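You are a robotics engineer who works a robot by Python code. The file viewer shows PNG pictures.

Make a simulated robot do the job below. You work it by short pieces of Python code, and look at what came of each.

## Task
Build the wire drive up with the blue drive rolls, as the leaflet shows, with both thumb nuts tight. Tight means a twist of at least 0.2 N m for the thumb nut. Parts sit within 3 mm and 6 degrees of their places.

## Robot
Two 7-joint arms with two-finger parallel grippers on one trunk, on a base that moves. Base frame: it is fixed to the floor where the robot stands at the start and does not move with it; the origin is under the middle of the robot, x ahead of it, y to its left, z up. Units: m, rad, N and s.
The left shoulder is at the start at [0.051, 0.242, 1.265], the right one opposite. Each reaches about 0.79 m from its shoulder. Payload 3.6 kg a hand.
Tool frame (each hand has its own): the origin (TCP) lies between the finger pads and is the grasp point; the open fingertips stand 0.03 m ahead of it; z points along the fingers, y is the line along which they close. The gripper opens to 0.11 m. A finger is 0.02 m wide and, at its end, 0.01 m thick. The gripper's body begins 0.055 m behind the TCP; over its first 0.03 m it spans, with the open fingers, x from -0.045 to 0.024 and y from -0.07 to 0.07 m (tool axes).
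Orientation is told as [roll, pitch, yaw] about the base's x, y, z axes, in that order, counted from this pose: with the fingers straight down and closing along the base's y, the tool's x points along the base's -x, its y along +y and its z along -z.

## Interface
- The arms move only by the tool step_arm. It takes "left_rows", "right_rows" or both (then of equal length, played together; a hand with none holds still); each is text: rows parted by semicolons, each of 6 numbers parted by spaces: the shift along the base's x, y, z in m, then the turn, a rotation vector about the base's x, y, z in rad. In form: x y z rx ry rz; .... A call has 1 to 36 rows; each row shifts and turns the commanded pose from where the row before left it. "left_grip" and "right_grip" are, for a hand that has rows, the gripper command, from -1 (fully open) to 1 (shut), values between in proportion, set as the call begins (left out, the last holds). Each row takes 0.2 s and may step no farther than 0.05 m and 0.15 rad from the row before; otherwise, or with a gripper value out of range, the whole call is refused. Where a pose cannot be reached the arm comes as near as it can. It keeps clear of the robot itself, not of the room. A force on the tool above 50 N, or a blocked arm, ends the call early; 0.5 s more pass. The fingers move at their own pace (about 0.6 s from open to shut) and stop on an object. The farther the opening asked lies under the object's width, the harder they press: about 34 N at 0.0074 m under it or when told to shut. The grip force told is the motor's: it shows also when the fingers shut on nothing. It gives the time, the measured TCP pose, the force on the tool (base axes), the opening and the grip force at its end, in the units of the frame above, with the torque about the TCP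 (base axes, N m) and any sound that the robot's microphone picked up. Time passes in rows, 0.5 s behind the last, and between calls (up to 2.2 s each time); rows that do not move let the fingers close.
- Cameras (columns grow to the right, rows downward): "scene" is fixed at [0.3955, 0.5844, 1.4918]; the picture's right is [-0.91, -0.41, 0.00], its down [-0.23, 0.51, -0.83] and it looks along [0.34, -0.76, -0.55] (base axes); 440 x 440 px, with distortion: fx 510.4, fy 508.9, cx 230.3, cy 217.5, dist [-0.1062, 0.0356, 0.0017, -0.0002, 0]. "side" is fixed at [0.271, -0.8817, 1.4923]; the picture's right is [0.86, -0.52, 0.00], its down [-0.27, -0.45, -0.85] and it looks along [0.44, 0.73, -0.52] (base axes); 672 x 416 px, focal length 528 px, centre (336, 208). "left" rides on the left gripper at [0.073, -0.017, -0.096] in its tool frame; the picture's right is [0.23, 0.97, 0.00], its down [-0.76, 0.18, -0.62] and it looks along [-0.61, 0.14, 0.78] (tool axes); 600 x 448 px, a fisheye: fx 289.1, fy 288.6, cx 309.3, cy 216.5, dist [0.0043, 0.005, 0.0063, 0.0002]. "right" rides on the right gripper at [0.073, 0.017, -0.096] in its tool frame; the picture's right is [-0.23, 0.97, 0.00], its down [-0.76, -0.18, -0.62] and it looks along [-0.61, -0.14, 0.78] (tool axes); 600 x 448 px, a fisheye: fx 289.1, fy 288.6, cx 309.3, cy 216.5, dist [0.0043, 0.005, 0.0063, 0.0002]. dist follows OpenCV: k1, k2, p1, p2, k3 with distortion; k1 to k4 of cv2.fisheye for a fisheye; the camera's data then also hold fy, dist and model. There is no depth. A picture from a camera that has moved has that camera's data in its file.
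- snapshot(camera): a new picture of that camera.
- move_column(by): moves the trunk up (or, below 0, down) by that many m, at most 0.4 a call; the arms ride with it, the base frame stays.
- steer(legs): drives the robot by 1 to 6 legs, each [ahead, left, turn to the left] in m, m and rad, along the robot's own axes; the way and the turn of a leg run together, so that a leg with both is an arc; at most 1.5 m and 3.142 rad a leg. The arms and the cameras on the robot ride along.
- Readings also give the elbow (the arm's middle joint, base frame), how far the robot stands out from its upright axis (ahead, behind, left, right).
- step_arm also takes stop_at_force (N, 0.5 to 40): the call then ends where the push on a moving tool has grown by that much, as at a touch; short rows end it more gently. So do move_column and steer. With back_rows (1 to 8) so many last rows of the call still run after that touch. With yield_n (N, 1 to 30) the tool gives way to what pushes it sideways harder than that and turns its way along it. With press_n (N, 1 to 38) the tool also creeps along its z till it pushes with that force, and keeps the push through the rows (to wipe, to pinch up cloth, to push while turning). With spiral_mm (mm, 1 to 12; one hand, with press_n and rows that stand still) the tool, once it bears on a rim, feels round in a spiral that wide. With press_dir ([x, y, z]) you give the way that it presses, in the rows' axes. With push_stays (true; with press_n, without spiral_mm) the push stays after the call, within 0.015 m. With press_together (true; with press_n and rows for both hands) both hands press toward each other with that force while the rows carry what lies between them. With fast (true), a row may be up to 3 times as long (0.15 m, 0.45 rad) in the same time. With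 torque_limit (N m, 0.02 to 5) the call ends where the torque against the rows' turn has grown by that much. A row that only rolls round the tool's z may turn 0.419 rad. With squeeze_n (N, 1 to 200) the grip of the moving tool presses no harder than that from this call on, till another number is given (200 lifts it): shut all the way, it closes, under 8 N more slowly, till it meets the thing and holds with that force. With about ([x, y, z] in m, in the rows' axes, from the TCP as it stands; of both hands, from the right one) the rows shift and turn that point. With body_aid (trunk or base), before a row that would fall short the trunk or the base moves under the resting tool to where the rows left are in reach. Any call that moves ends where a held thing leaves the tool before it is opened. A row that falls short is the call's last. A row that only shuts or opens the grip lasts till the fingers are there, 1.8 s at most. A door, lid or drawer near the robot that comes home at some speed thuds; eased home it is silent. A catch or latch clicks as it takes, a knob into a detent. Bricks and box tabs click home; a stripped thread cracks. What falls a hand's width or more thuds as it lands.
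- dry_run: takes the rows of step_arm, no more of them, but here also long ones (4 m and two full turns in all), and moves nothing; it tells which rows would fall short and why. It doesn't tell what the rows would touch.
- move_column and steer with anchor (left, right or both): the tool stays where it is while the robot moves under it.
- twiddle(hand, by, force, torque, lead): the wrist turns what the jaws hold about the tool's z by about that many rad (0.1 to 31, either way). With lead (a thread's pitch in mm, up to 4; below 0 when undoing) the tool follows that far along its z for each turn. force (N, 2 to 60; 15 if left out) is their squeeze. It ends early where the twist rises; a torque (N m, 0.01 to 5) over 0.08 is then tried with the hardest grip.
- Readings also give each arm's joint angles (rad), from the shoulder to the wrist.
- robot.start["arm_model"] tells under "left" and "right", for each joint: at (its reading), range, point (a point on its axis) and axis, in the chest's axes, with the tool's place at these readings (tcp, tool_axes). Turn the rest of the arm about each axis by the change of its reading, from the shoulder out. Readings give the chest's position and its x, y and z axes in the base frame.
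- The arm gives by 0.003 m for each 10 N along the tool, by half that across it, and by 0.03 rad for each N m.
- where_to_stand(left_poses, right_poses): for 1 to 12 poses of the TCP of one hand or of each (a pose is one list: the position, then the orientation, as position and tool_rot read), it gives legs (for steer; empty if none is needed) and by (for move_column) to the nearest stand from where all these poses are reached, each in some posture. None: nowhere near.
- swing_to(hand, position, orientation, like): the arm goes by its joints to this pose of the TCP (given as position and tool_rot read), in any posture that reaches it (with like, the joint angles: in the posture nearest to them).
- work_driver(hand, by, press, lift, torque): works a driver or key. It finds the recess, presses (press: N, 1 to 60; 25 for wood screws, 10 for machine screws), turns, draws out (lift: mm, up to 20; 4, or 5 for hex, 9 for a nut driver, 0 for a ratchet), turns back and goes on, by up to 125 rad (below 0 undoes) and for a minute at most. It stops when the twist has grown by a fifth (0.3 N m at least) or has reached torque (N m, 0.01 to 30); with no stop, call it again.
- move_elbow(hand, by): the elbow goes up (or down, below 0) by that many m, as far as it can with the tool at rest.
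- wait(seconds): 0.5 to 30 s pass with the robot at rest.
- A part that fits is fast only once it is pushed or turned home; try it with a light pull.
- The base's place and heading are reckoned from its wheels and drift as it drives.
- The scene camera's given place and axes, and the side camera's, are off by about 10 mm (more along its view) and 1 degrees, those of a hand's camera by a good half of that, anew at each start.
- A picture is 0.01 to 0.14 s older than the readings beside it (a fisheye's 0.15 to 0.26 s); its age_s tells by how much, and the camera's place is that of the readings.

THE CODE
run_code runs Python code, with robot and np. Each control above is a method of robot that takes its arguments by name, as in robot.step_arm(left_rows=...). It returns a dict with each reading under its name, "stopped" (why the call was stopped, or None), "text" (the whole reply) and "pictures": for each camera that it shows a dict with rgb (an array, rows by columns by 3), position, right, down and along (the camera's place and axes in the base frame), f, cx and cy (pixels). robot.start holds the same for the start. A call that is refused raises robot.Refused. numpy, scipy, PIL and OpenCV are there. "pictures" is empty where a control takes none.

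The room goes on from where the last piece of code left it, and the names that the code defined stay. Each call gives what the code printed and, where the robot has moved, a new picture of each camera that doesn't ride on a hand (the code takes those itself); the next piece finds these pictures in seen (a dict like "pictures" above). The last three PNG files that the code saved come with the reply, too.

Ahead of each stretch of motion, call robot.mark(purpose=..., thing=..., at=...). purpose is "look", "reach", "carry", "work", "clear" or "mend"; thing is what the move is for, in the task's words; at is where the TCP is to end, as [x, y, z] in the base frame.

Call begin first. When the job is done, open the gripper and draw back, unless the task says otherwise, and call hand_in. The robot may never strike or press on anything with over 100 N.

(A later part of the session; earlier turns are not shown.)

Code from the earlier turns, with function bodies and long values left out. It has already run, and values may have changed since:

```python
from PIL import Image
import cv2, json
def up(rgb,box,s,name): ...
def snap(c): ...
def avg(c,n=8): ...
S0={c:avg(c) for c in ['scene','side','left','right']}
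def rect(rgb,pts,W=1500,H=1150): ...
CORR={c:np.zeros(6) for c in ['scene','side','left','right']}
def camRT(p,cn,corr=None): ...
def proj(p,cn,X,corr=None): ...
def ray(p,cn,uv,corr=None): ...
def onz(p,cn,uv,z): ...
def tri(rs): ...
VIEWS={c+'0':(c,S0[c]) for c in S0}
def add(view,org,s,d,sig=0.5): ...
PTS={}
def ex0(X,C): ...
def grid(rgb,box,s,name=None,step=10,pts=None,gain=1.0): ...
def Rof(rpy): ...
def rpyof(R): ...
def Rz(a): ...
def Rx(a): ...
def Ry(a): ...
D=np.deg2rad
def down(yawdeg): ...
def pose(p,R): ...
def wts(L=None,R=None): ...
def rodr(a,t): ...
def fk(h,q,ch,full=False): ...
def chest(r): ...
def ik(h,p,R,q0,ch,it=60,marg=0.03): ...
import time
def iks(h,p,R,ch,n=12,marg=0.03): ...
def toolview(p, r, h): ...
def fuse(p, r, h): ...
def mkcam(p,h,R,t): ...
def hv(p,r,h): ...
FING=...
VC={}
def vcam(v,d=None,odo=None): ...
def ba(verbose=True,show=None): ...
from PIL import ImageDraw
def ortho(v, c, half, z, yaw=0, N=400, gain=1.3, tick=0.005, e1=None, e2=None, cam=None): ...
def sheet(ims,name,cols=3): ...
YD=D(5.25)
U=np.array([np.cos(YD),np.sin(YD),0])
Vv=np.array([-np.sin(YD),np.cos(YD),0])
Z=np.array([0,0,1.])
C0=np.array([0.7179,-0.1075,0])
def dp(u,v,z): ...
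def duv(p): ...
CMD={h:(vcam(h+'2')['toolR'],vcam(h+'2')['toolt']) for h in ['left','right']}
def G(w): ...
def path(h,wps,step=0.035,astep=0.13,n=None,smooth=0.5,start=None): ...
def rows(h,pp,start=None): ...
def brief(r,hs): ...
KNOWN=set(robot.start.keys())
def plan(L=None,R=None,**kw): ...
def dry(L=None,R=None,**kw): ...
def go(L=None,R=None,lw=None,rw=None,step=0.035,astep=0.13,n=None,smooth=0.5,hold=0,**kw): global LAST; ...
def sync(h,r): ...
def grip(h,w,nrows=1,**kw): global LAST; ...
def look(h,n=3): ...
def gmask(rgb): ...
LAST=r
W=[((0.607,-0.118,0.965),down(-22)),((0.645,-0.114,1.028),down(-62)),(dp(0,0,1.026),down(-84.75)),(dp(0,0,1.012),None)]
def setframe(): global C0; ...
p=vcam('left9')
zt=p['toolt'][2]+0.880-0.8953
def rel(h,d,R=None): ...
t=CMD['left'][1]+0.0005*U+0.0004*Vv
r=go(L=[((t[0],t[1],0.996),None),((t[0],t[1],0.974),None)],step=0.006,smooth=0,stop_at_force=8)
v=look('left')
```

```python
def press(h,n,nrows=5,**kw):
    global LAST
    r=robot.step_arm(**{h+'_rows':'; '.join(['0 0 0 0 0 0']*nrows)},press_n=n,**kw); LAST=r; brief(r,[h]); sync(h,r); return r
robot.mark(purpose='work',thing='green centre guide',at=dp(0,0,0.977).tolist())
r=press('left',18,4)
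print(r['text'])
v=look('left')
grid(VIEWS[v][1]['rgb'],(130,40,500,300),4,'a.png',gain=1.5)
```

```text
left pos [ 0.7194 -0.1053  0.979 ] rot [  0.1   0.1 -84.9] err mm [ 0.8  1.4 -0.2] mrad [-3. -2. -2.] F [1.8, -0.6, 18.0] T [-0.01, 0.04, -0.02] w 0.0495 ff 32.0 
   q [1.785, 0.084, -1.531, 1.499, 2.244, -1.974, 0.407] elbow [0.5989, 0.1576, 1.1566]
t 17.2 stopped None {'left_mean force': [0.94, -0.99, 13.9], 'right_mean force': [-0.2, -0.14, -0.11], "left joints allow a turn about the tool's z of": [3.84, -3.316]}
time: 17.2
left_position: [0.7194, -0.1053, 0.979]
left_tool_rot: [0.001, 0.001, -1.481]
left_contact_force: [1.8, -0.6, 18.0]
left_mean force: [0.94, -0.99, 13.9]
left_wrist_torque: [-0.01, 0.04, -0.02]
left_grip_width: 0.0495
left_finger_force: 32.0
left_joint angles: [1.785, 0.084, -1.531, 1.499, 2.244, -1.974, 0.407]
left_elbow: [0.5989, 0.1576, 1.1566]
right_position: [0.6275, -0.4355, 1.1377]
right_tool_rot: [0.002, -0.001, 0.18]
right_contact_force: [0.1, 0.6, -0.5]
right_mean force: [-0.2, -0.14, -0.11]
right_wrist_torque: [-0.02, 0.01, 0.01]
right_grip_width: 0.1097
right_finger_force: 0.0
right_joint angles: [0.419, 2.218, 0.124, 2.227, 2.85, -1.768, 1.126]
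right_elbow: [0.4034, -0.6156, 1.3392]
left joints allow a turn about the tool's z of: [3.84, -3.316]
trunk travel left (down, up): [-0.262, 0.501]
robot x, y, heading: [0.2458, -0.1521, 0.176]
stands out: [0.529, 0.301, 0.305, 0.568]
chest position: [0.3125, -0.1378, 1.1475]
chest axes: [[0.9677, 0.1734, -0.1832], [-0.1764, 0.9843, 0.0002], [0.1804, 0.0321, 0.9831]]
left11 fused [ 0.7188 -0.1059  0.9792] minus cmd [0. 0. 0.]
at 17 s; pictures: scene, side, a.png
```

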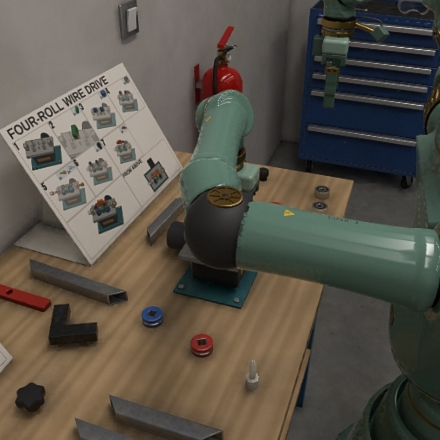

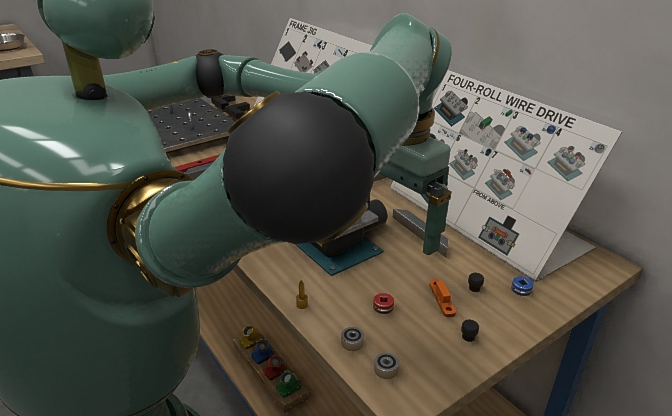

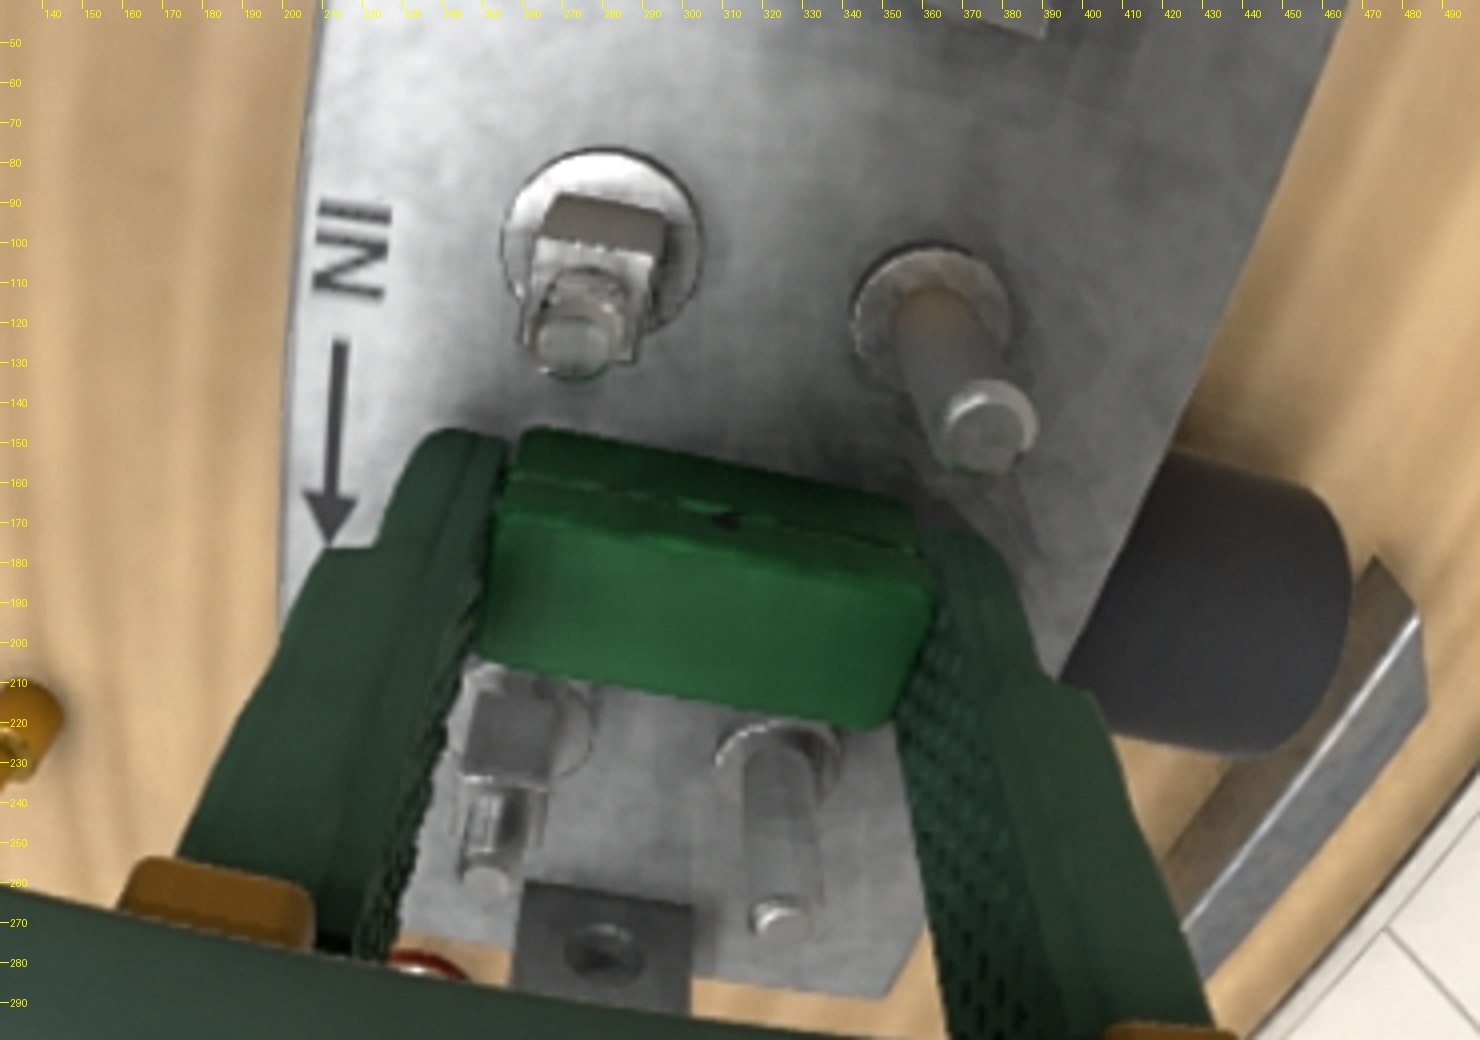

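```python
add('left11',(130,40),4,dict(dL=(573,346),bL=(989,430),dR=(487,876),bR=(783,922),pFR=(884,998)))
ba(verbose=False); setframe()
def sweep(va,vb,c,half,zs,N=160,sg=8):
    o=[]
    for z in zs:
        A,B=[np.array(ortho(v,c,half,z,0,N=N,tick=0,gain=1).convert('L'),float)[15:] for v in (va,vb)]
        A=cv2.GaussianBlur(A,(0,0),1.5)-cv2.GaussianBlur(A,(0,0),sg); B=cv2.GaussianBlur(B,(0,0),1.5)-cv2.GaussianBlur(B,(0,0),sg)
        o.append((A*B).sum()/np.sqrt((A*A).sum()*(B*B).sum()))
    i=np.argmax(o); return round(zs[i],4),round(o[i],2)
zs=np.arange(0.85,0.87,0.0005)
for c in [(0.555,-0.02),(0.57,0.05),(0.56,-0.18)]:
    print(c,[sweep(a,b,c,0.025,zs) for a,b in [('left6','left0'),('left8','left0'),('left6','scene0'),('left6','left8')]])
zs=np.arange(0.935,0.95,0.0003)
print([sweep(a,b,dp(-0.043,0.015,0),0.009,zs) for a,b in [('left11','left2'),('left9','left2'),('left11','left1')]])
print(vcam('left11')['toolt'],vcam('left8')['toolt'])
sheet([ortho('left11',C0,.035,0.942,YD,N=600,gain=2.2),ortho('left8',(0.5795,-0.2547),.035,0.8585,0,N=600,gain=1.8)],'a.png',2)
```

```text
C0 [ 0.7188 -0.1071  0.    ] [array([-0.0186,  0.0341,  0.9758]), array([-0.0187, -0.0341,  0.9757]), array([0.0192, 0.0342, 0.9748]), array([ 0.0181, -0.0342,  0.975 ]), array([-0.0161, -0.0002,  0.9545]), array([ 0.0157, -0.0001,  0.9546])]
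(0.555, -0.02) [(np.float64(0.861), np.float64(0.79)), (np.float64(0.8605), np.float64(0.79)), (np.float64(0.858), np.float64(0.79)), (np.float64(0.8585), np.float64(0.88))]
(0.57, 0.05) [(np.float64(0.86), np.float64(0.91)), (np.float64(0.8505), np.float64(0.45)), (np.float64(0.858), np.float64(0.92)), (np.float64(0.8505), np.float64(0.8))]
(0.56, -0.18) [(np.float64(0.8575), np.float64(0.45)), (np.float64(0.857), np.float64(0.5)), (np.float64(0.8515), np.float64(0.93)), (np.float64(0.859), np.float64(0.93))]
[(np.float64(0.9443), np.float64(0.84)), (np.float64(0.9443), np.float64(0.93)), (np.float64(0.9443), np.float64(0.74))]
[ 0.71889525 -0.1064109   0.97915791] [ 0.60569203 -0.11875331  0.89542296]
at 17 s; pictures: a.png
```

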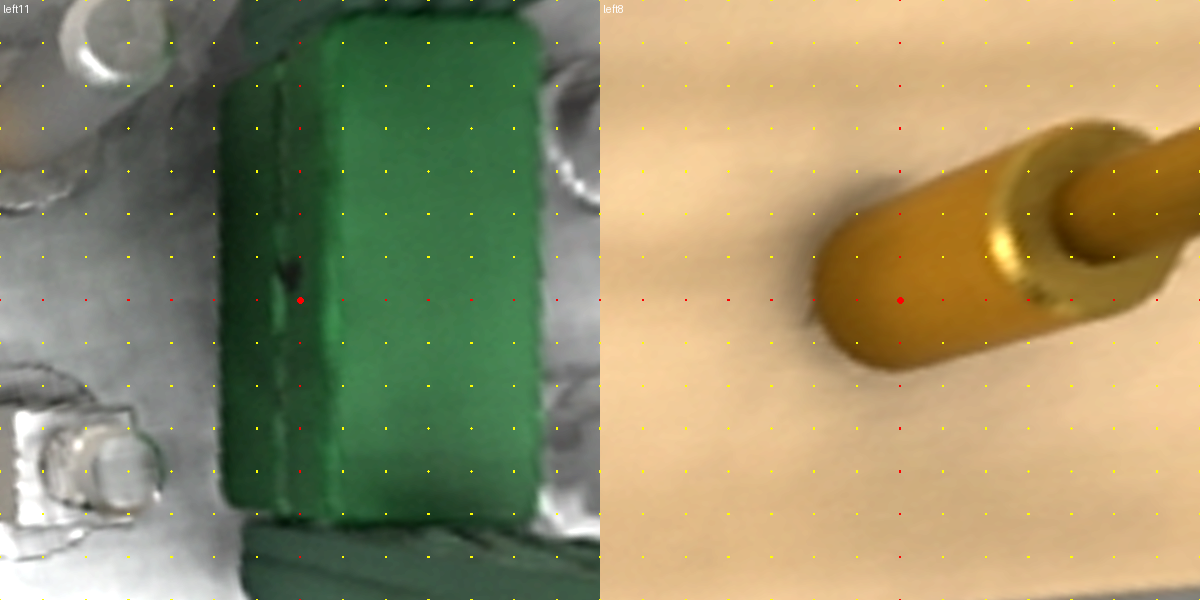

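```python
sheet([ortho('left1',(0.77,0.073),.12,.87,0,N=600,tick=0.02),ortho('right2',(0.90,-0.42),.12,.87,0,N=600,tick=0.02),ortho('left1',(0.565,0.125),.16,.87,0,N=600,tick=0.02),ortho('side0',(0.94,-0.42),.12,.86,0,N=600,tick=0.02)],'a.png',2)
for nm,a,b in [('TL',(448,70),(124,63)),('TR',(622.4,131),(124,63)),('BR',(536,280.5),(183,168.5)),('BL',(390,187.5),(91,265))]:
    if nm!='TL': print(nm,tri([ray(S0['side'],'side',a),ray(S0['scene'],'scene',b)]).round(3))
```

```text
TR [ 1.126 -0.414  1.124]
BR [ 0.981 -0.421  0.861]
BL [ 0.954 -0.001  0.862]
at 17 s; pictures: a.png
```

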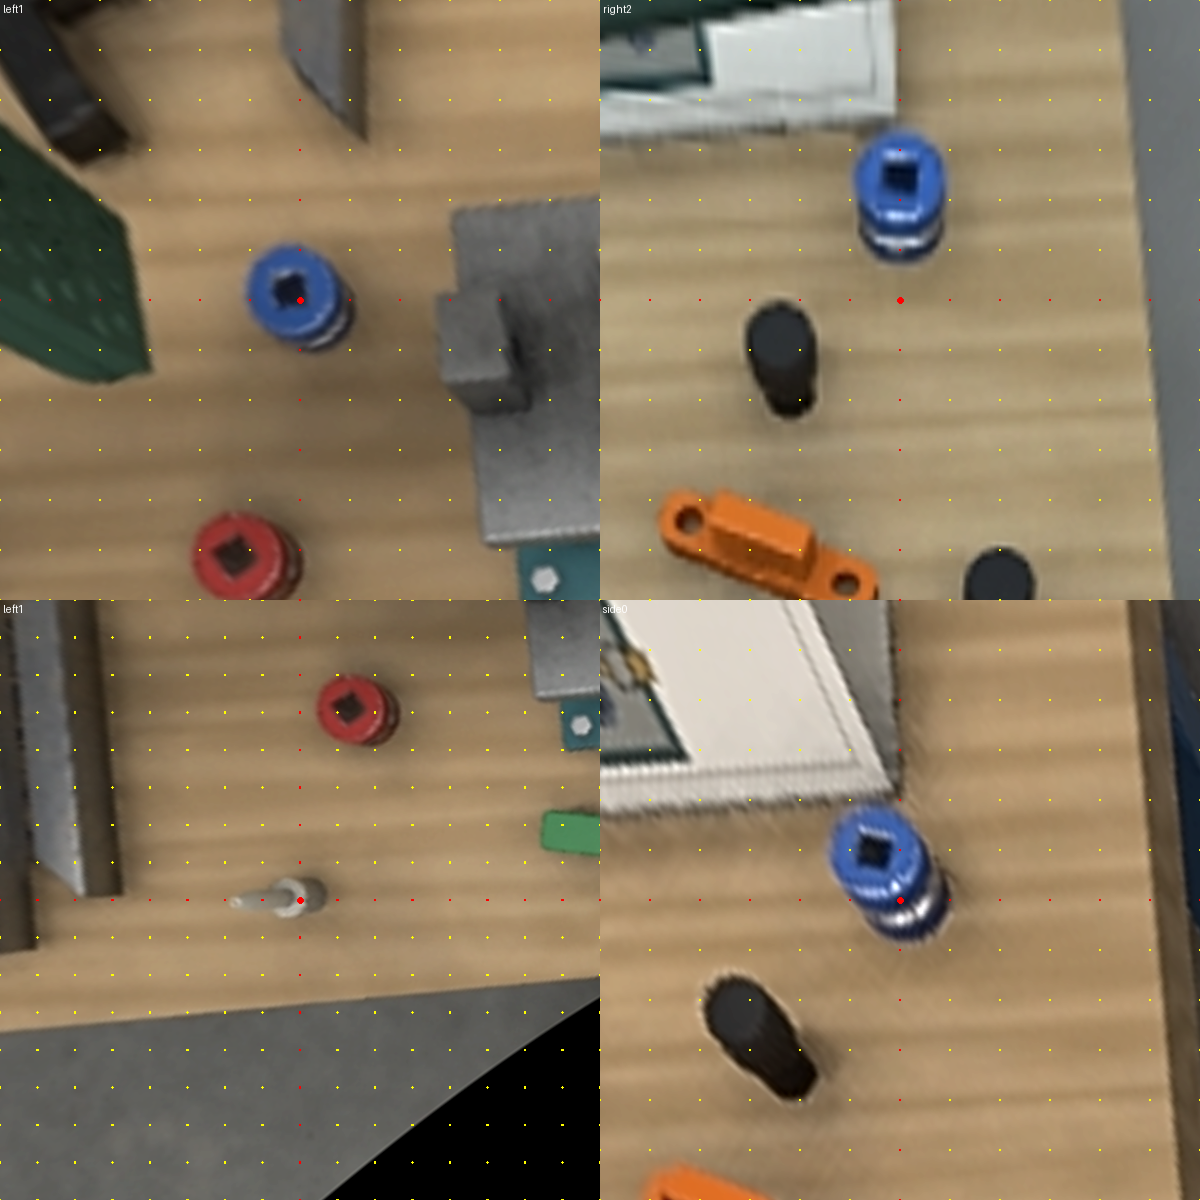

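```python
def go(L=None,R=None,lw=None,rw=None,step=0.035,astep=0.13,n=None,smooth=0.5,hold=0,pre=0,**kw):
    global LAST
    PP=plan(L,R,step=step,astep=astep,n=n,smooth=smooth); a={}
    for h in PP: a[h+'_rows']=rows(h,[CMD[h]]*pre+PP[h]+[PP[h][-1]]*hold)
    if lw is not None: a['left_grip']=G(lw)
    if rw is not None: a['right_grip']=G(rw)
    r=robot.step_arm(**a,**kw); LAST=r
    for h in PP: CMD[h]=PP[h][-1]
    brief(r,list(PP))
    if r['stopped'] or 'press_n' in kw or 'yield_n' in kw:
        for h in PP: sync(h,r)
    return r
KNOWN|={"left joints allow a turn about the tool's z of","right joints allow a turn about the tool's z of"}
BL=PTS['blueL']
robot.mark(purpose='clear',thing='green centre guide',at=dp(0,0,1.03).tolist())
r=grip('left',0.058)
robot.mark(purpose='reach',thing='blue drive roll (left)',at=[float(BL[0]),float(BL[1]),0.893])
W=[(dp(0,0,1.035),None),((0.755,0.02,1.03),down(-55)),((BL[0],BL[1],0.99),down(-46)),((BL[0],BL[1],0.925),None)]
dry(W)
r=go(L=W,hold=1,smooth=0.4)
v=look('left')
sheet([ortho(v,BL,.03,.8767,0,N=600,gain=1.6),Image.fromarray(VIEWS[v][1]['rgb'])],'a.png',2)
```

```text
left pos [ 0.7201 -0.1064  0.9784] rot [  0.    0.1 -84.8] err mm [ 1.3 -0.5 -0.8] mrad [0. 1. 2.] F [0.4, -0.8, -0.5] T [0.0, -0.01, 0.0] w 0.0584 ff 0.0 
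   q [1.787, 0.084, -1.532, 1.499, 2.246, -1.974, 0.408] elbow [0.5989, 0.1576, 1.1566]
t 18.6 stopped None {'left_mean force': [-0.47, 0.02, 0.25], 'right_mean force': [-0.26, 0.41, 0.0]}
11 rows: every row is in reach
left pos [0.7709 0.0725 0.9184] rot [ -0.1   0.3 -46. ] err mm [ 0.2 -0.5 -6.6] mrad [ 4.  5. -0.] F [-0.3, -0.9, -0.4] T [0.01, -0.04, -0.01] w 0.0584 ff 0.1 
   q [1.721, 0.461, -1.635, 1.477, 2.112, -1.801, 0.599] elbow [0.5556, 0.2691, 1.1342]
t 21.8 stopped None {}
left12 fused [0.7711 0.0725 0.9184] minus cmd [ 0.4 -0.5 -6.6]
at 22 s; pictures: scene, side, a.png
```

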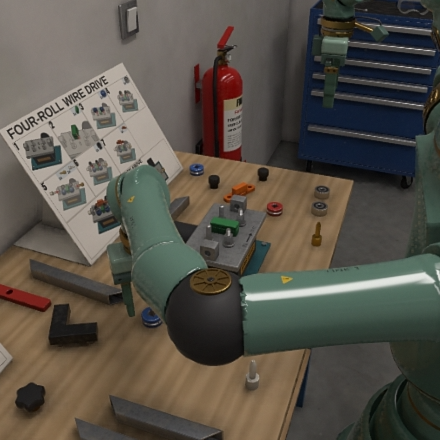

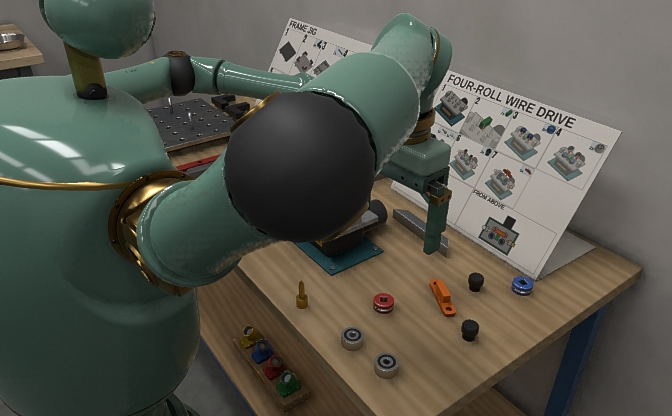

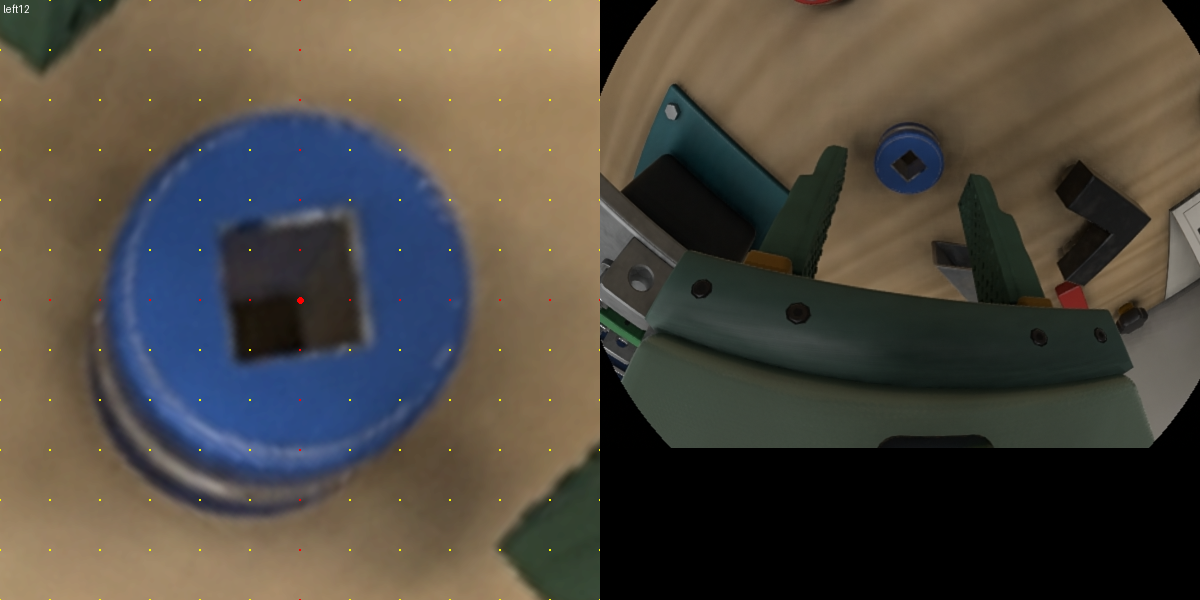

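```python
CMD['left']=(CMD['left'][0],VIEWS['left12'][1]['toolt'].copy())
r=go(L=[((0.7721,0.0734,0.893),down(-47.5))],step=0.015,hold=0)
r=grip('left',0.026)
v=look('left')
p=vcam(v)
sheet([ortho(v,p['toolt'],.03,.8767,D(7.5),N=600,gain=1.8),grid(p['rgb'],(230,100,390,260),3.75,gain=1.8)],'a.png',2)
```

```text
left pos [0.7708 0.0738 0.8916] rot [ -0.1   0.3 -47.2] err mm [-1.3  0.4 -1.4] mrad [2. 5. 6.] F [0.1, 0.1, -0.4] T [0.0, -0.03, 0.03] w 0.0584 ff 0.1 
   q [1.667, 0.456, -1.635, 1.457, 2.051, -1.763, 0.553] elbow [0.5556, 0.2647, 1.1159]
t 23.0 stopped None {}
left pos [0.7712 0.0739 0.8919] rot [ -0.2   0.3 -47.2] err mm [-0.9  0.5 -1.1] mrad [2. 6. 6.] F [0.5, 0.2, 0.2] T [0.01, 0.04, -0.01] w 0.0349 ff 29.4 
   q [1.669, 0.454, -1.635, 1.454, 2.053, -1.765, 0.553] elbow [0.5591, 0.2657, 1.1187]
t 23.6 stopped None {'left_mean force': [-0.06, -0.28, -0.15], 'right_mean force': [0.04, 0.34, -0.31]}
left13 fused [0.7707 0.0739 0.8923] minus cmd [-1.4  0.5 -0.7]
at 24 s; pictures: scene, side, a.png
```

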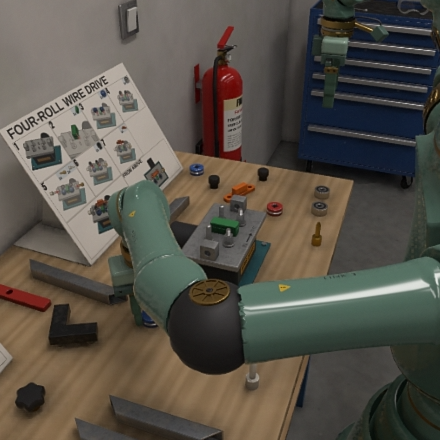

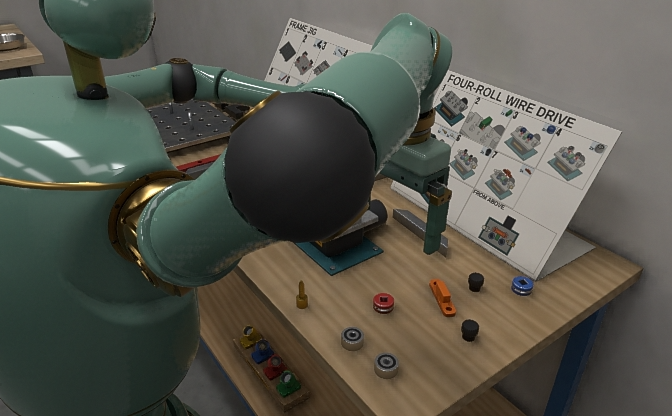

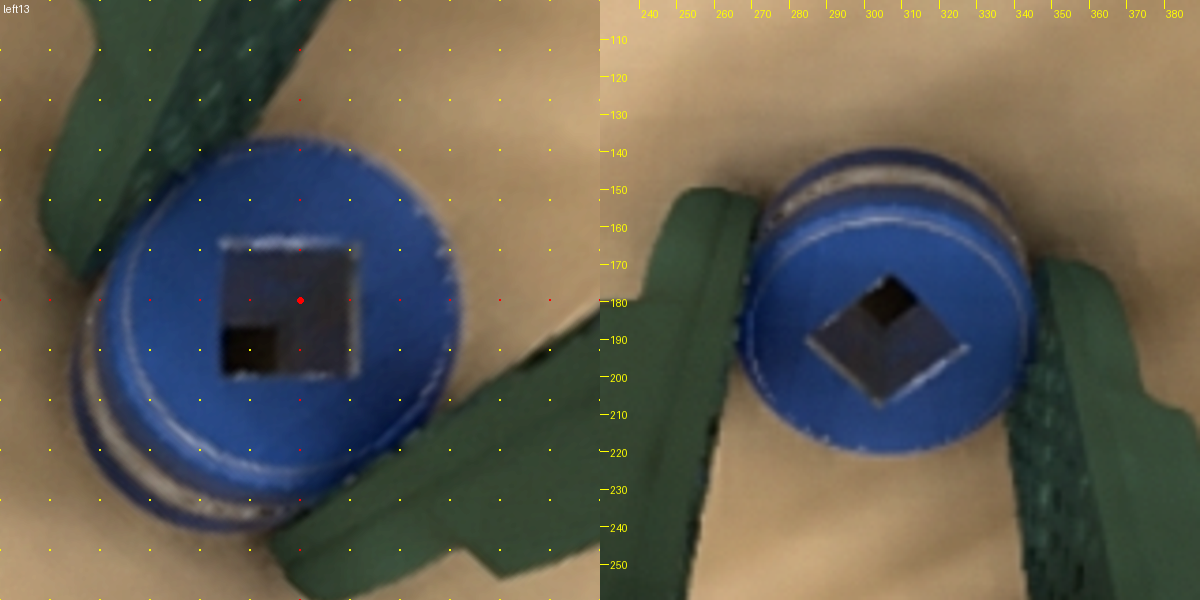

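```python
yawL=-47.5-(7.5-5.25)
tgt=dp(-0.0185,0.0341,0); off=down(yawL)@np.array([0.0007,0,0]); t=tgt-off
W=[((0.771,0.072,0.96),None),((0.765,0.055,1.035),down(-48.5)),((t[0],t[1],1.032),down(yawL)),((t[0],t[1],1.015),None)]
dry(W)
robot.mark(purpose='carry',thing='blue drive roll (left)',at=[float(t[0]),float(t[1]),0.981])
r=go(L=W,hold=1,smooth=0.4)
v=look('left')
grid(VIEWS[v][1]['rgb'],(130,20,500,300),4,'a.png',gain=1.5)
```

```text
10 rows: every row is in reach
left pos [ 0.6977 -0.0753  1.0154] rot [ -0.2   0.1 -49.2] err mm [-0.   0.   0.4] mrad [-1.  3.  9.] F [-0.2, 0.0, -1.1] T [-0.04, -0.01, -0.03] w 0.0349 ff 29.0 
   q [1.983, 0.201, -1.641, 1.655, 2.379, -1.855, 0.995] elbow [0.5851, 0.193, 1.2103]
t 26.0 stopped None {}
left14 fused [ 0.6974 -0.0758  1.0156] minus cmd [-0.3 -0.5  0.6]
at 26 s; pictures: scene, side, a.png
```

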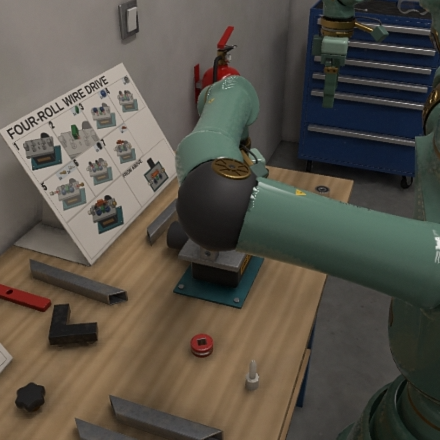

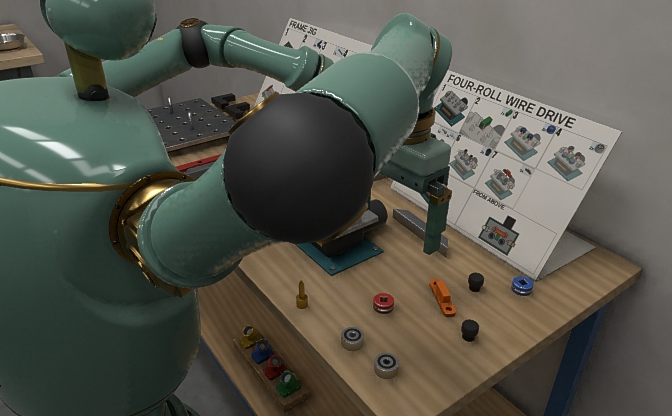

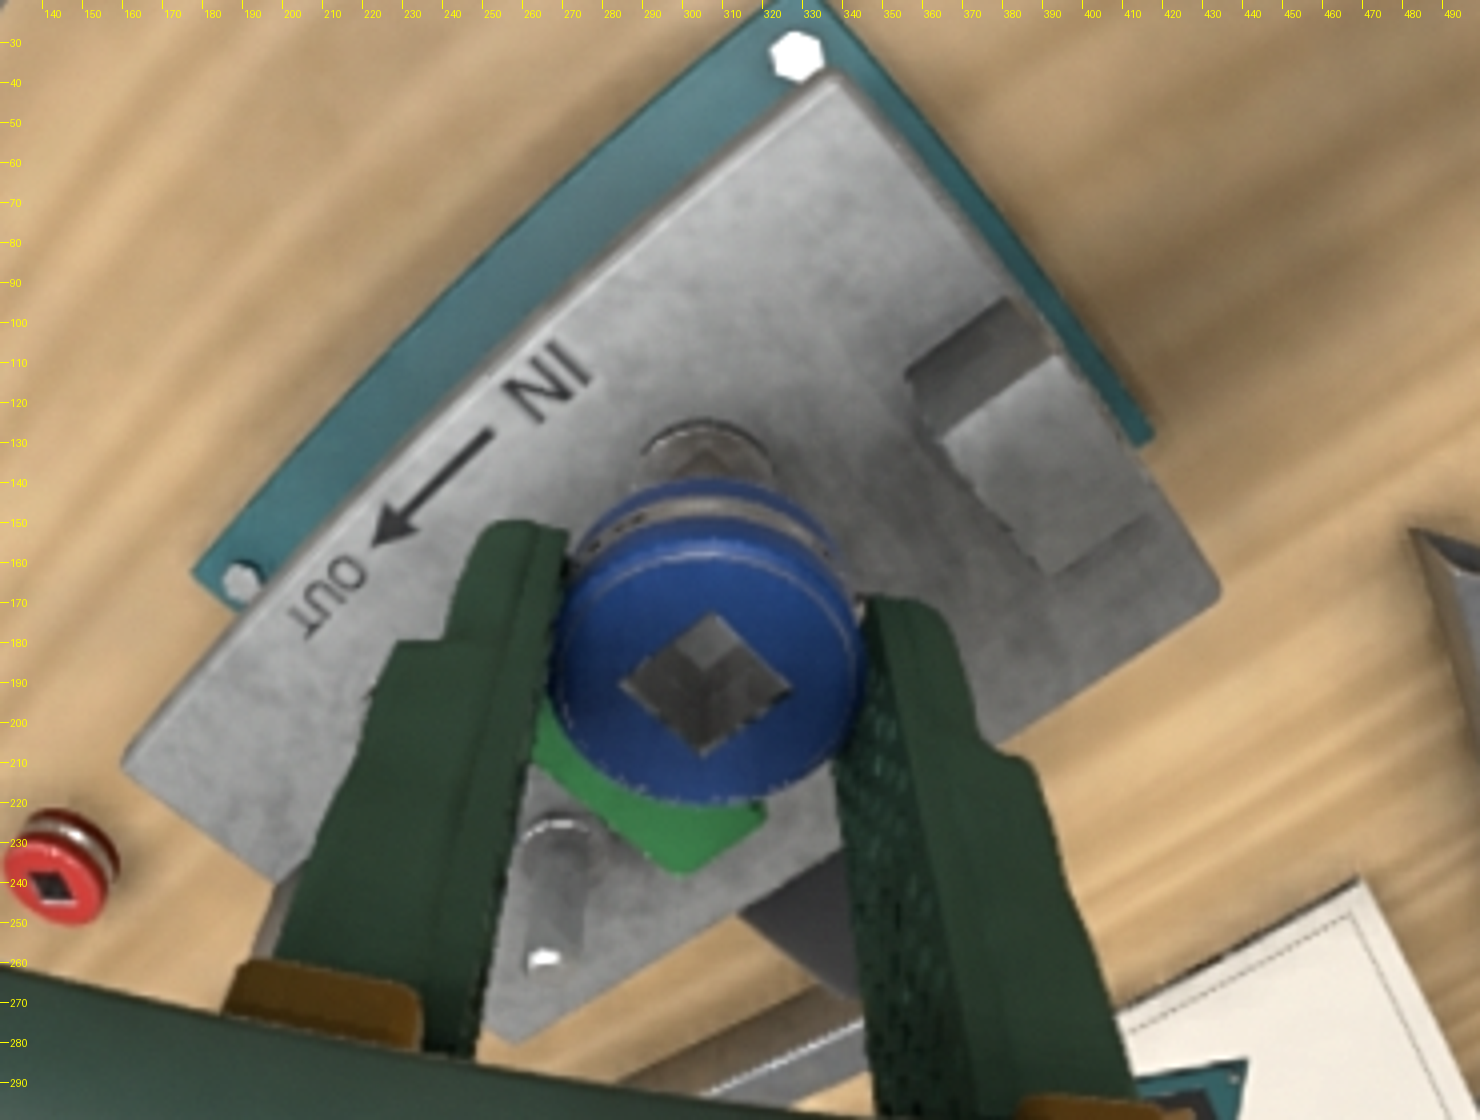

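```python
add('left14',(130,20),4,dict(sNL=(797,56),sNR=(241,582),tNR=(191,573),tFL=(1155,438),pNR=(119,765),pNL=(835,76),pFL=(1224,595),pFR=(515,1045),kL1=(1058,357),kL2=(941,441),kL3=(1050,575),kL4=(1148,512),bR=(549,963),redR=(50,886)))
FING['left']+=[((1,-1),0.0349,(571/4+129.5,530/4+19.5)),((1,1),0.0349,(864/4+129.5,594/4+19.5))]
t0=time.time(); ba(verbose=False); setframe(); print(time.time()-t0,VC['left14'],CORR['left'])
p=vcam('left14'); print(duv(p['toolt']),np.rad2deg(rpyof(p['toolR'])))
def circ(im,half,r,c=(0,0),col='lime'):
    N=im.size[0]; d=ImageDraw.Draw(im); k=N/2/half; x=N/2-c[1]*k; y=N/2-c[0]*k
    for a in np.arange(0,2*np.pi,0.09): d.point((x+r*k*np.cos(a),y+r*k*np.sin(a)),fill=col); d.point((x+r*k*np.cos(a)+1,y+r*k*np.sin(a)),fill=col)
    return im
tg=dp(-0.0185,0.0341,0); zb=p['toolt'][2]-(0.8921-0.8595)
sheet([circ(ortho('left14',tg,.025,zb,YD,N=600,gain=1.8),.025,.018),circ(ortho('left14',tg,.025,zb+0.0172,YD,N=600,gain=1.8),.025,.018),circ(ortho('left14',tg,.025,0.948,YD,N=600,gain=1.5),.025,.0105),circ(ortho('left11',tg,.025,0.948,YD,N=600,gain=1.2),.025,.0105)],'a.png',2)
```

```text
C0 [ 0.7188 -0.1072  0.    ] [array([-0.0186,  0.0341,  0.9757]), array([-0.0187, -0.0341,  0.9756]), array([0.0192, 0.0342, 0.9745]), array([ 0.0181, -0.0342,  0.9747]), array([-0.0163, -0.0003,  0.9546]), array([ 0.0155, -0.0002,  0.9546])]
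1.6692430973052979 [ 0.00013652  0.00087558  0.00000424  0.00117624 -0.00142728  0.00084769] [ 0.00131539 -0.00189084  0.00599483 -0.00864722  0.00218312  0.00045619]
[-0.01823303  0.0340153   1.01564376] [ -0.05731091   0.13433647 -49.18380168]
at 26 s; pictures: a.png
```

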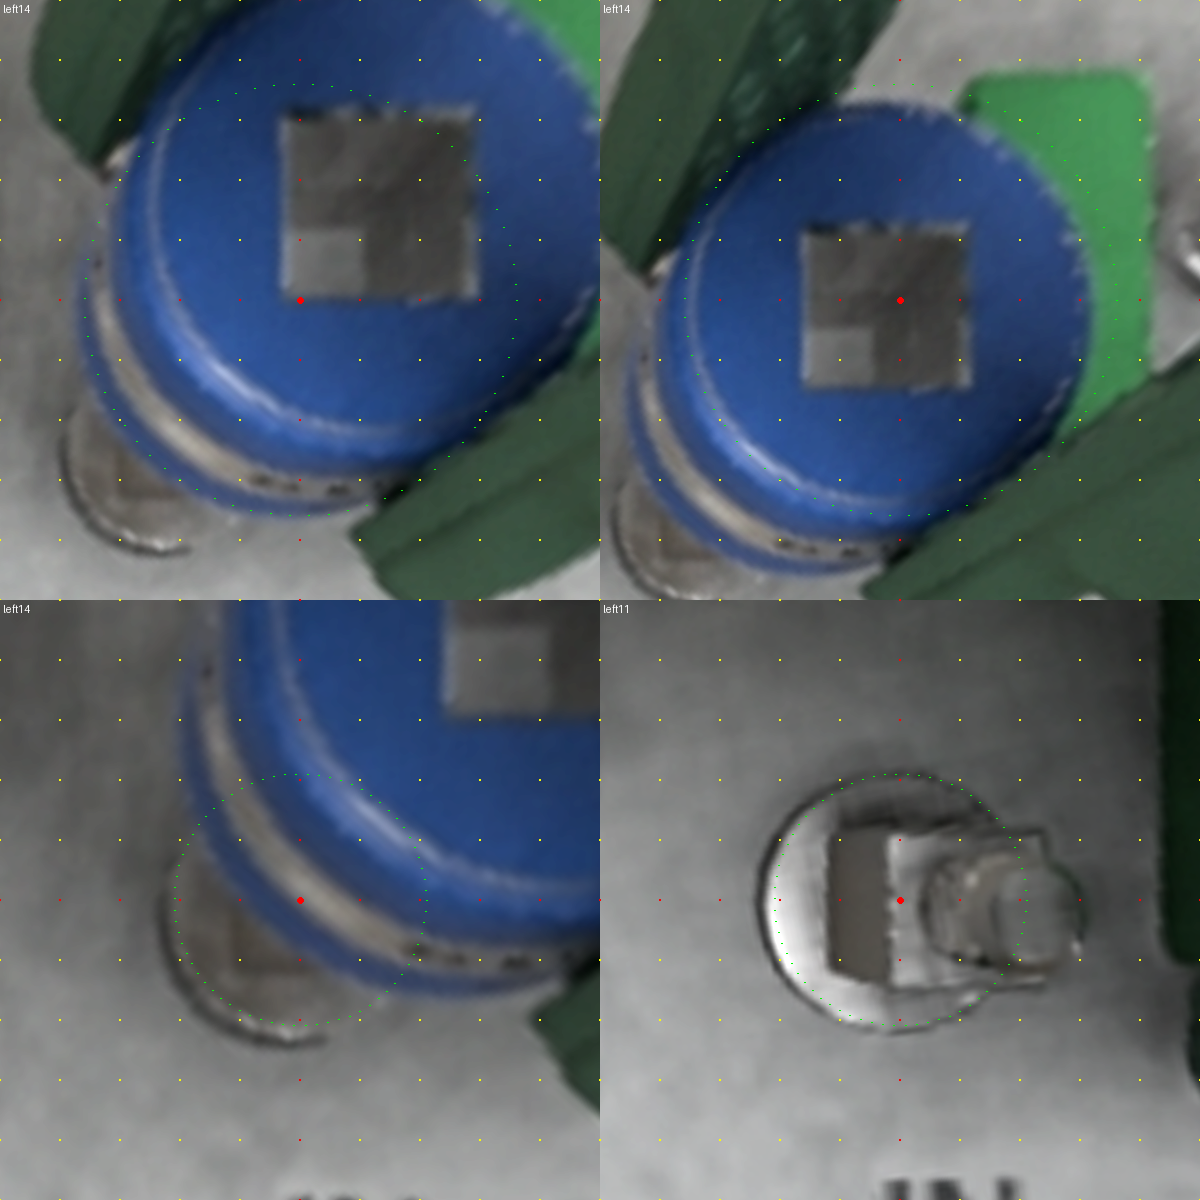

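```python
t=CMD['left'][1]+0.0006*U-0.0010*Vv
r=go(L=[((t[0],t[1],1.009),None),((t[0],t[1],0.976),None)],step=0.006,smooth=0,stop_at_force=8)
v=look('left')
grid(VIEWS[v][1]['rgb'],(180,70,450,280),4,'a.png',gain=1.6)
```

```text
left pos [ 0.6976 -0.0749  0.9822] rot [ -0.2   0.1 -49.2] err mm [-0.8  1.4  6.2] mrad [-1.  3.  9.] F [-0.6, 1.0, -0.9] T [0.07, 0.02, 0.02] w 0.0349 ff 29.0 
   q [1.916, 0.199, -1.665, 1.665, 2.29, -1.81, 0.984] elbow [0.5889, 0.1909, 1.1913]
t 28.4 stopped stopped in row 8 (left hand): the force on the tool changed by as much as was asked; the commanded pose now lies on the row's line, as far along as the tool got {'stopped in row 8 (left hand)': "the force on the tool changed by as much as was asked; the commanded pose now lies on the row's line, as far along as the tool got"}
left15 fused [ 0.6984 -0.0755  0.9825] minus cmd [0. 0. 0.]
at 28 s; pictures: scene, side, a.png
```

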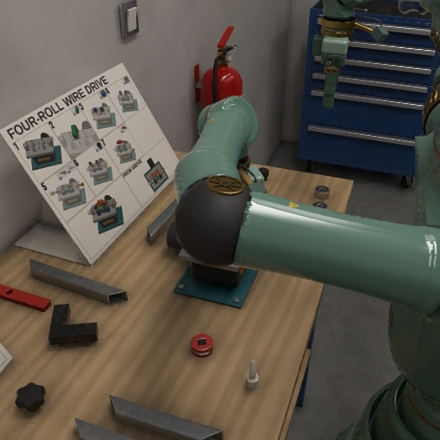

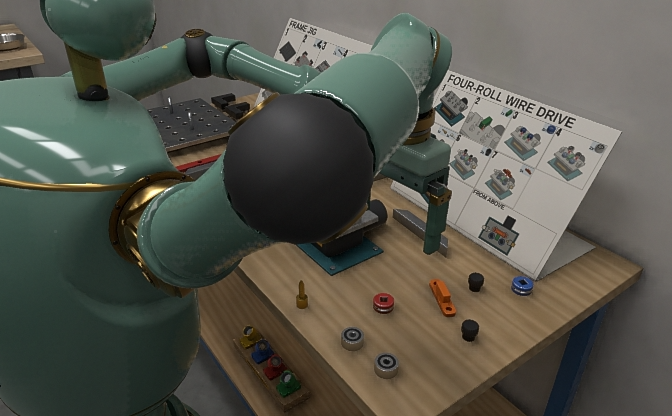

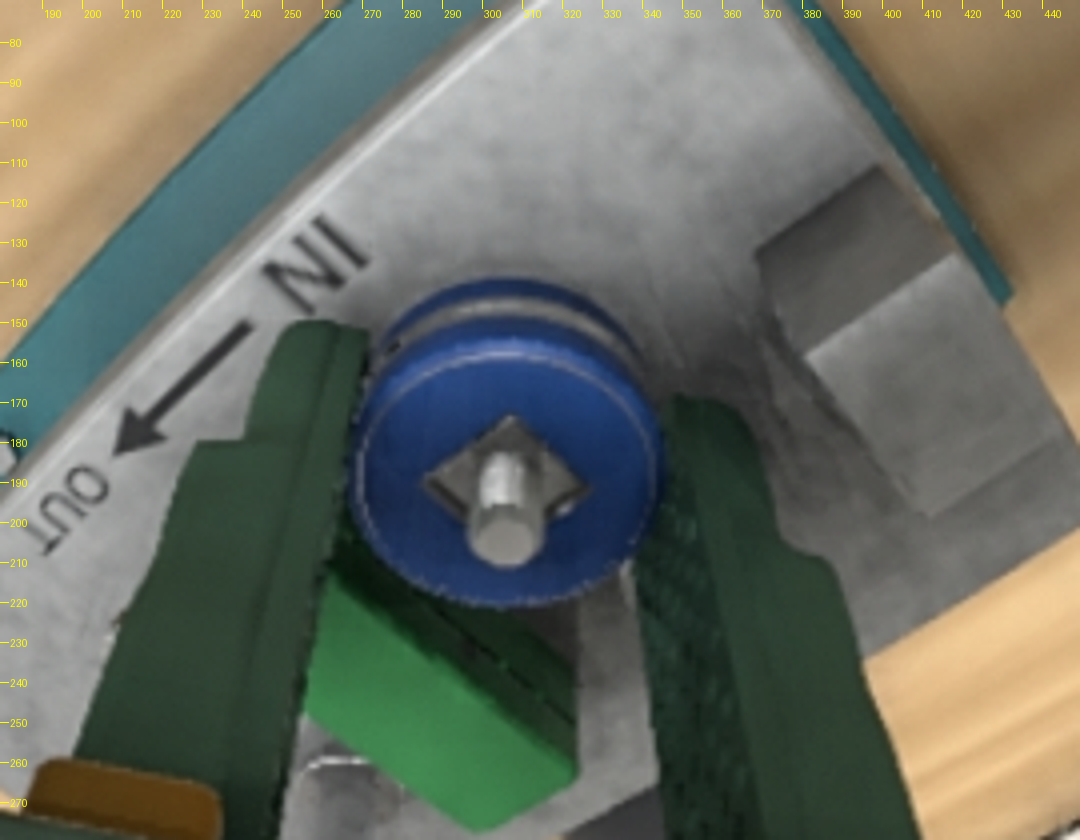

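```python
def elev(v,c,half,N=400,gain=1.5,tick=0.005):
    # vertical plane through c, facing the camera
    p=vcam(v); R,t=camRT(p,VIEWS[v][0]); d=np.array(c)-t; d[2]=0; d/=np.linalg.norm(d)
    return ortho(v,c,half,c[2],N=N,gain=gain,tick=tick,e1=Z,e2=np.cross(Z,d))
WT=PTS['wtip']; BT=PTS['btip']; print(WT,BT)
sheet([elev(v,(T[0],T[1],0.8895),.035) for v,T in [('left8',BT),('side0',BT),('scene0',BT),('left6',WT),('side0',WT),('scene0',WT)]],'a.png',3)
def Rgr(psi,al,camup=True):
    psi=D(psi); al=D(al); z=np.array([np.cos(al)*np.cos(psi),np.cos(al)*np.sin(psi),-np.sin(al)]); x=np.array([np.sin(al)*np.cos(psi),np.sin(al)*np.sin(psi),np.cos(al)])*(1 if camup else -1)
    return np.array([x,np.cross(z,x),z]).T
def Rins(dirv,al,camup=True):
    al=D(al); z=-np.sin(al)*dirv-np.cos(al)*Z; x=(np.cos(al)*dirv-np.sin(al)*Z)*(1 if camup else -1)
    return np.array([x,np.cross(z,x),z]).T
def guideposes(T,dirv,psi,al,camup,htip=0.003,s=0.001):
    Rg=Rgr(psi,al,camup); hd=np.array([np.cos(D(psi)),np.sin(D(psi)),0]); base=np.array([T[0],T[1],0.8595])
    tg=base+s*hd+htip*Z-Rg@np.array([-0.01 if camup else 0.01,0,0.03])
    b=Rg.T@(base-tg); Ri=Rins(dirv,al,camup)
    face=dp(0,0,0.9575)-dirv*0.088
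    return Rg,tg,Ri,(lambda depth: face+dirv*(depth-0.056)-Ri@b)
def follow(h,q,PP,ch):
    qs=[np.array(q)]; em=0
    for R,t in PP:
        q,e=ik(h,t,R,qs[-1],ch,marg=0.05); qs.append(q); em=max(em,e)
    qs=np.array(qs); return qs,em
ch=chest(LAST)
for camup in [True,False]:
  for psi in [-60,-45,-30,0,45]:
    Rg,tg,Ri,ti=guideposes(WT,-Vv,psi,30,camup)
    W=[(CMD['left'][1]+[0,0,0.06],None),(tg-0.05*Rg[:,2]+[0,0,0.07],Rg),(tg-0.05*Rg[:,2],None),(tg,None),(tg+[0,0,0.05],None),(ti(-0.03)+[0,0,0.02],Ri),(ti(0.02),None)]
    PP=path('left',W,step=0.06,astep=0.25,smooth=0)
    qs,em=follow('left',LAST['left_joint angles'],PP,ch)
    d=robot.dry_run(left_rows=rows('left',PP))
    print(camup,psi,len(PP),'err %.3f'%em,'travel',np.abs(np.diff(qs,axis=0)).sum(0).round(1),d['text'][:260])
```

```text
[0.56626935 0.12573058 0.91418688] [ 0.58017068 -0.25444546  0.91422441]
True -60 25 err 0.015 travel [1.4 3.9 1.4 1.8 2.1 2.7 2.6] every row is in reach
True -45 25 err 0.265 travel [4.4 3.5 5.1 1.4 4.3 6.4 5. ] left hand would fall short: row 7, 8, 9, 10, 11, 12, 13, 14, 15, 16, 17, 18, 19, 20 (row 7: joint 4 at its end (1 is at the shoulder); short by 0.007 m and 0.07 rad; another posture of the arm reaches the last pose; with body_aid the robot looks for a place fr
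True -30 25 err 0.124 travel [3.8 4.9 2.9 1.8 4.4 6.5 4.9] left hand would fall short: row 7, 8, 9, 10, 11, 12, 13, 14, 15, 16, 17, 18, 19, 20 (row 7: joint 4 at its end (1 is at the shoulder); short by 0.006 m and 0.052 rad; another posture of the arm reaches the last pose; with body_aid the robot looks for a place f
True 0 24 err 0.161 travel [2.7 2.3 2.5 1.8 6.4 4.  3.4] left hand would fall short: row 7, 8, 9, 10, 11, 12, 13, 14, 15, 16, 17, 18, 19 (row 7: joint 4 at its end (1 is at the shoulder); short by 0.007 m and 0.052 rad; another posture of the arm reaches the last pose; with body_aid the robot looks for a place from 
True 45 23 err 0.043 travel [1.3 1.7 2.  1.8 1.3 1.  3.9] left hand would fall short: row 8, 9, 10, 11, 12, 13, 14, 15 (row 8: the arm would meet the robot's body; short by 0.034 m and 0.244 rad; another posture of the arm reaches the last pose; with body_aid the robot looks for a place from which the rows are in rea
False -60 18 err 0.002 travel [1.6 3.5 1.6 2.  2.8 3.3 4.5] every row is in reach
False -45 18 err 0.040 travel [2.2 3.6 2.2 1.8 3.9 4.1 4.5] left hand would fall short: row 5, 6, 7, 8, 9, 10, 11 (row 5: joint 4 at its end (1 is at the shoulder); short by 0.04 m and 0.14 rad; another posture of the arm reaches the last pose; with body_aid the robot looks for a place from which the rows are in reach)
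False -30 18 err 0.256 travel [4.  3.  4.9 1.4 4.3 5.1 5.8] left hand would fall short: row 4, 5, 6, 7, 8, 9, 10, 11, 12 (row 4: joint 4 at its end (1 is at the shoulder); short by 0.006 m and 0.017 rad; another posture of the arm reaches the last pose; with body_aid the robot looks for a place from which the rows are 
False 0 20 err 0.156 travel [3.4 2.8 1.2 1.8 6.8 2.9 3.2] left hand would fall short: row 5, 6, 7, 8, 9, 10, 11, 12, 13, 14 (row 5: joint 4 at its end (1 is at the shoulder); short by 0.052 m and 0.244 rad; another posture of the arm reaches the last pose; with body_aid the robot looks for a place from which the rows
False 45 24 err 0.136 travel [1.8 2.  1.3 1.8 2.2 2.4 4.7] left hand would fall short: row 6, 7, 8, 9, 10, 11, 12, 13, 14, 15, 16 (row 6: joint 4 at its end (1 is at the shoulder); short by 0.004 m and 0.017 rad; another posture of the arm reaches the last pose; with body_aid the robot looks for a place from which the
at 28 s; pictures: scene, side, a.png
```

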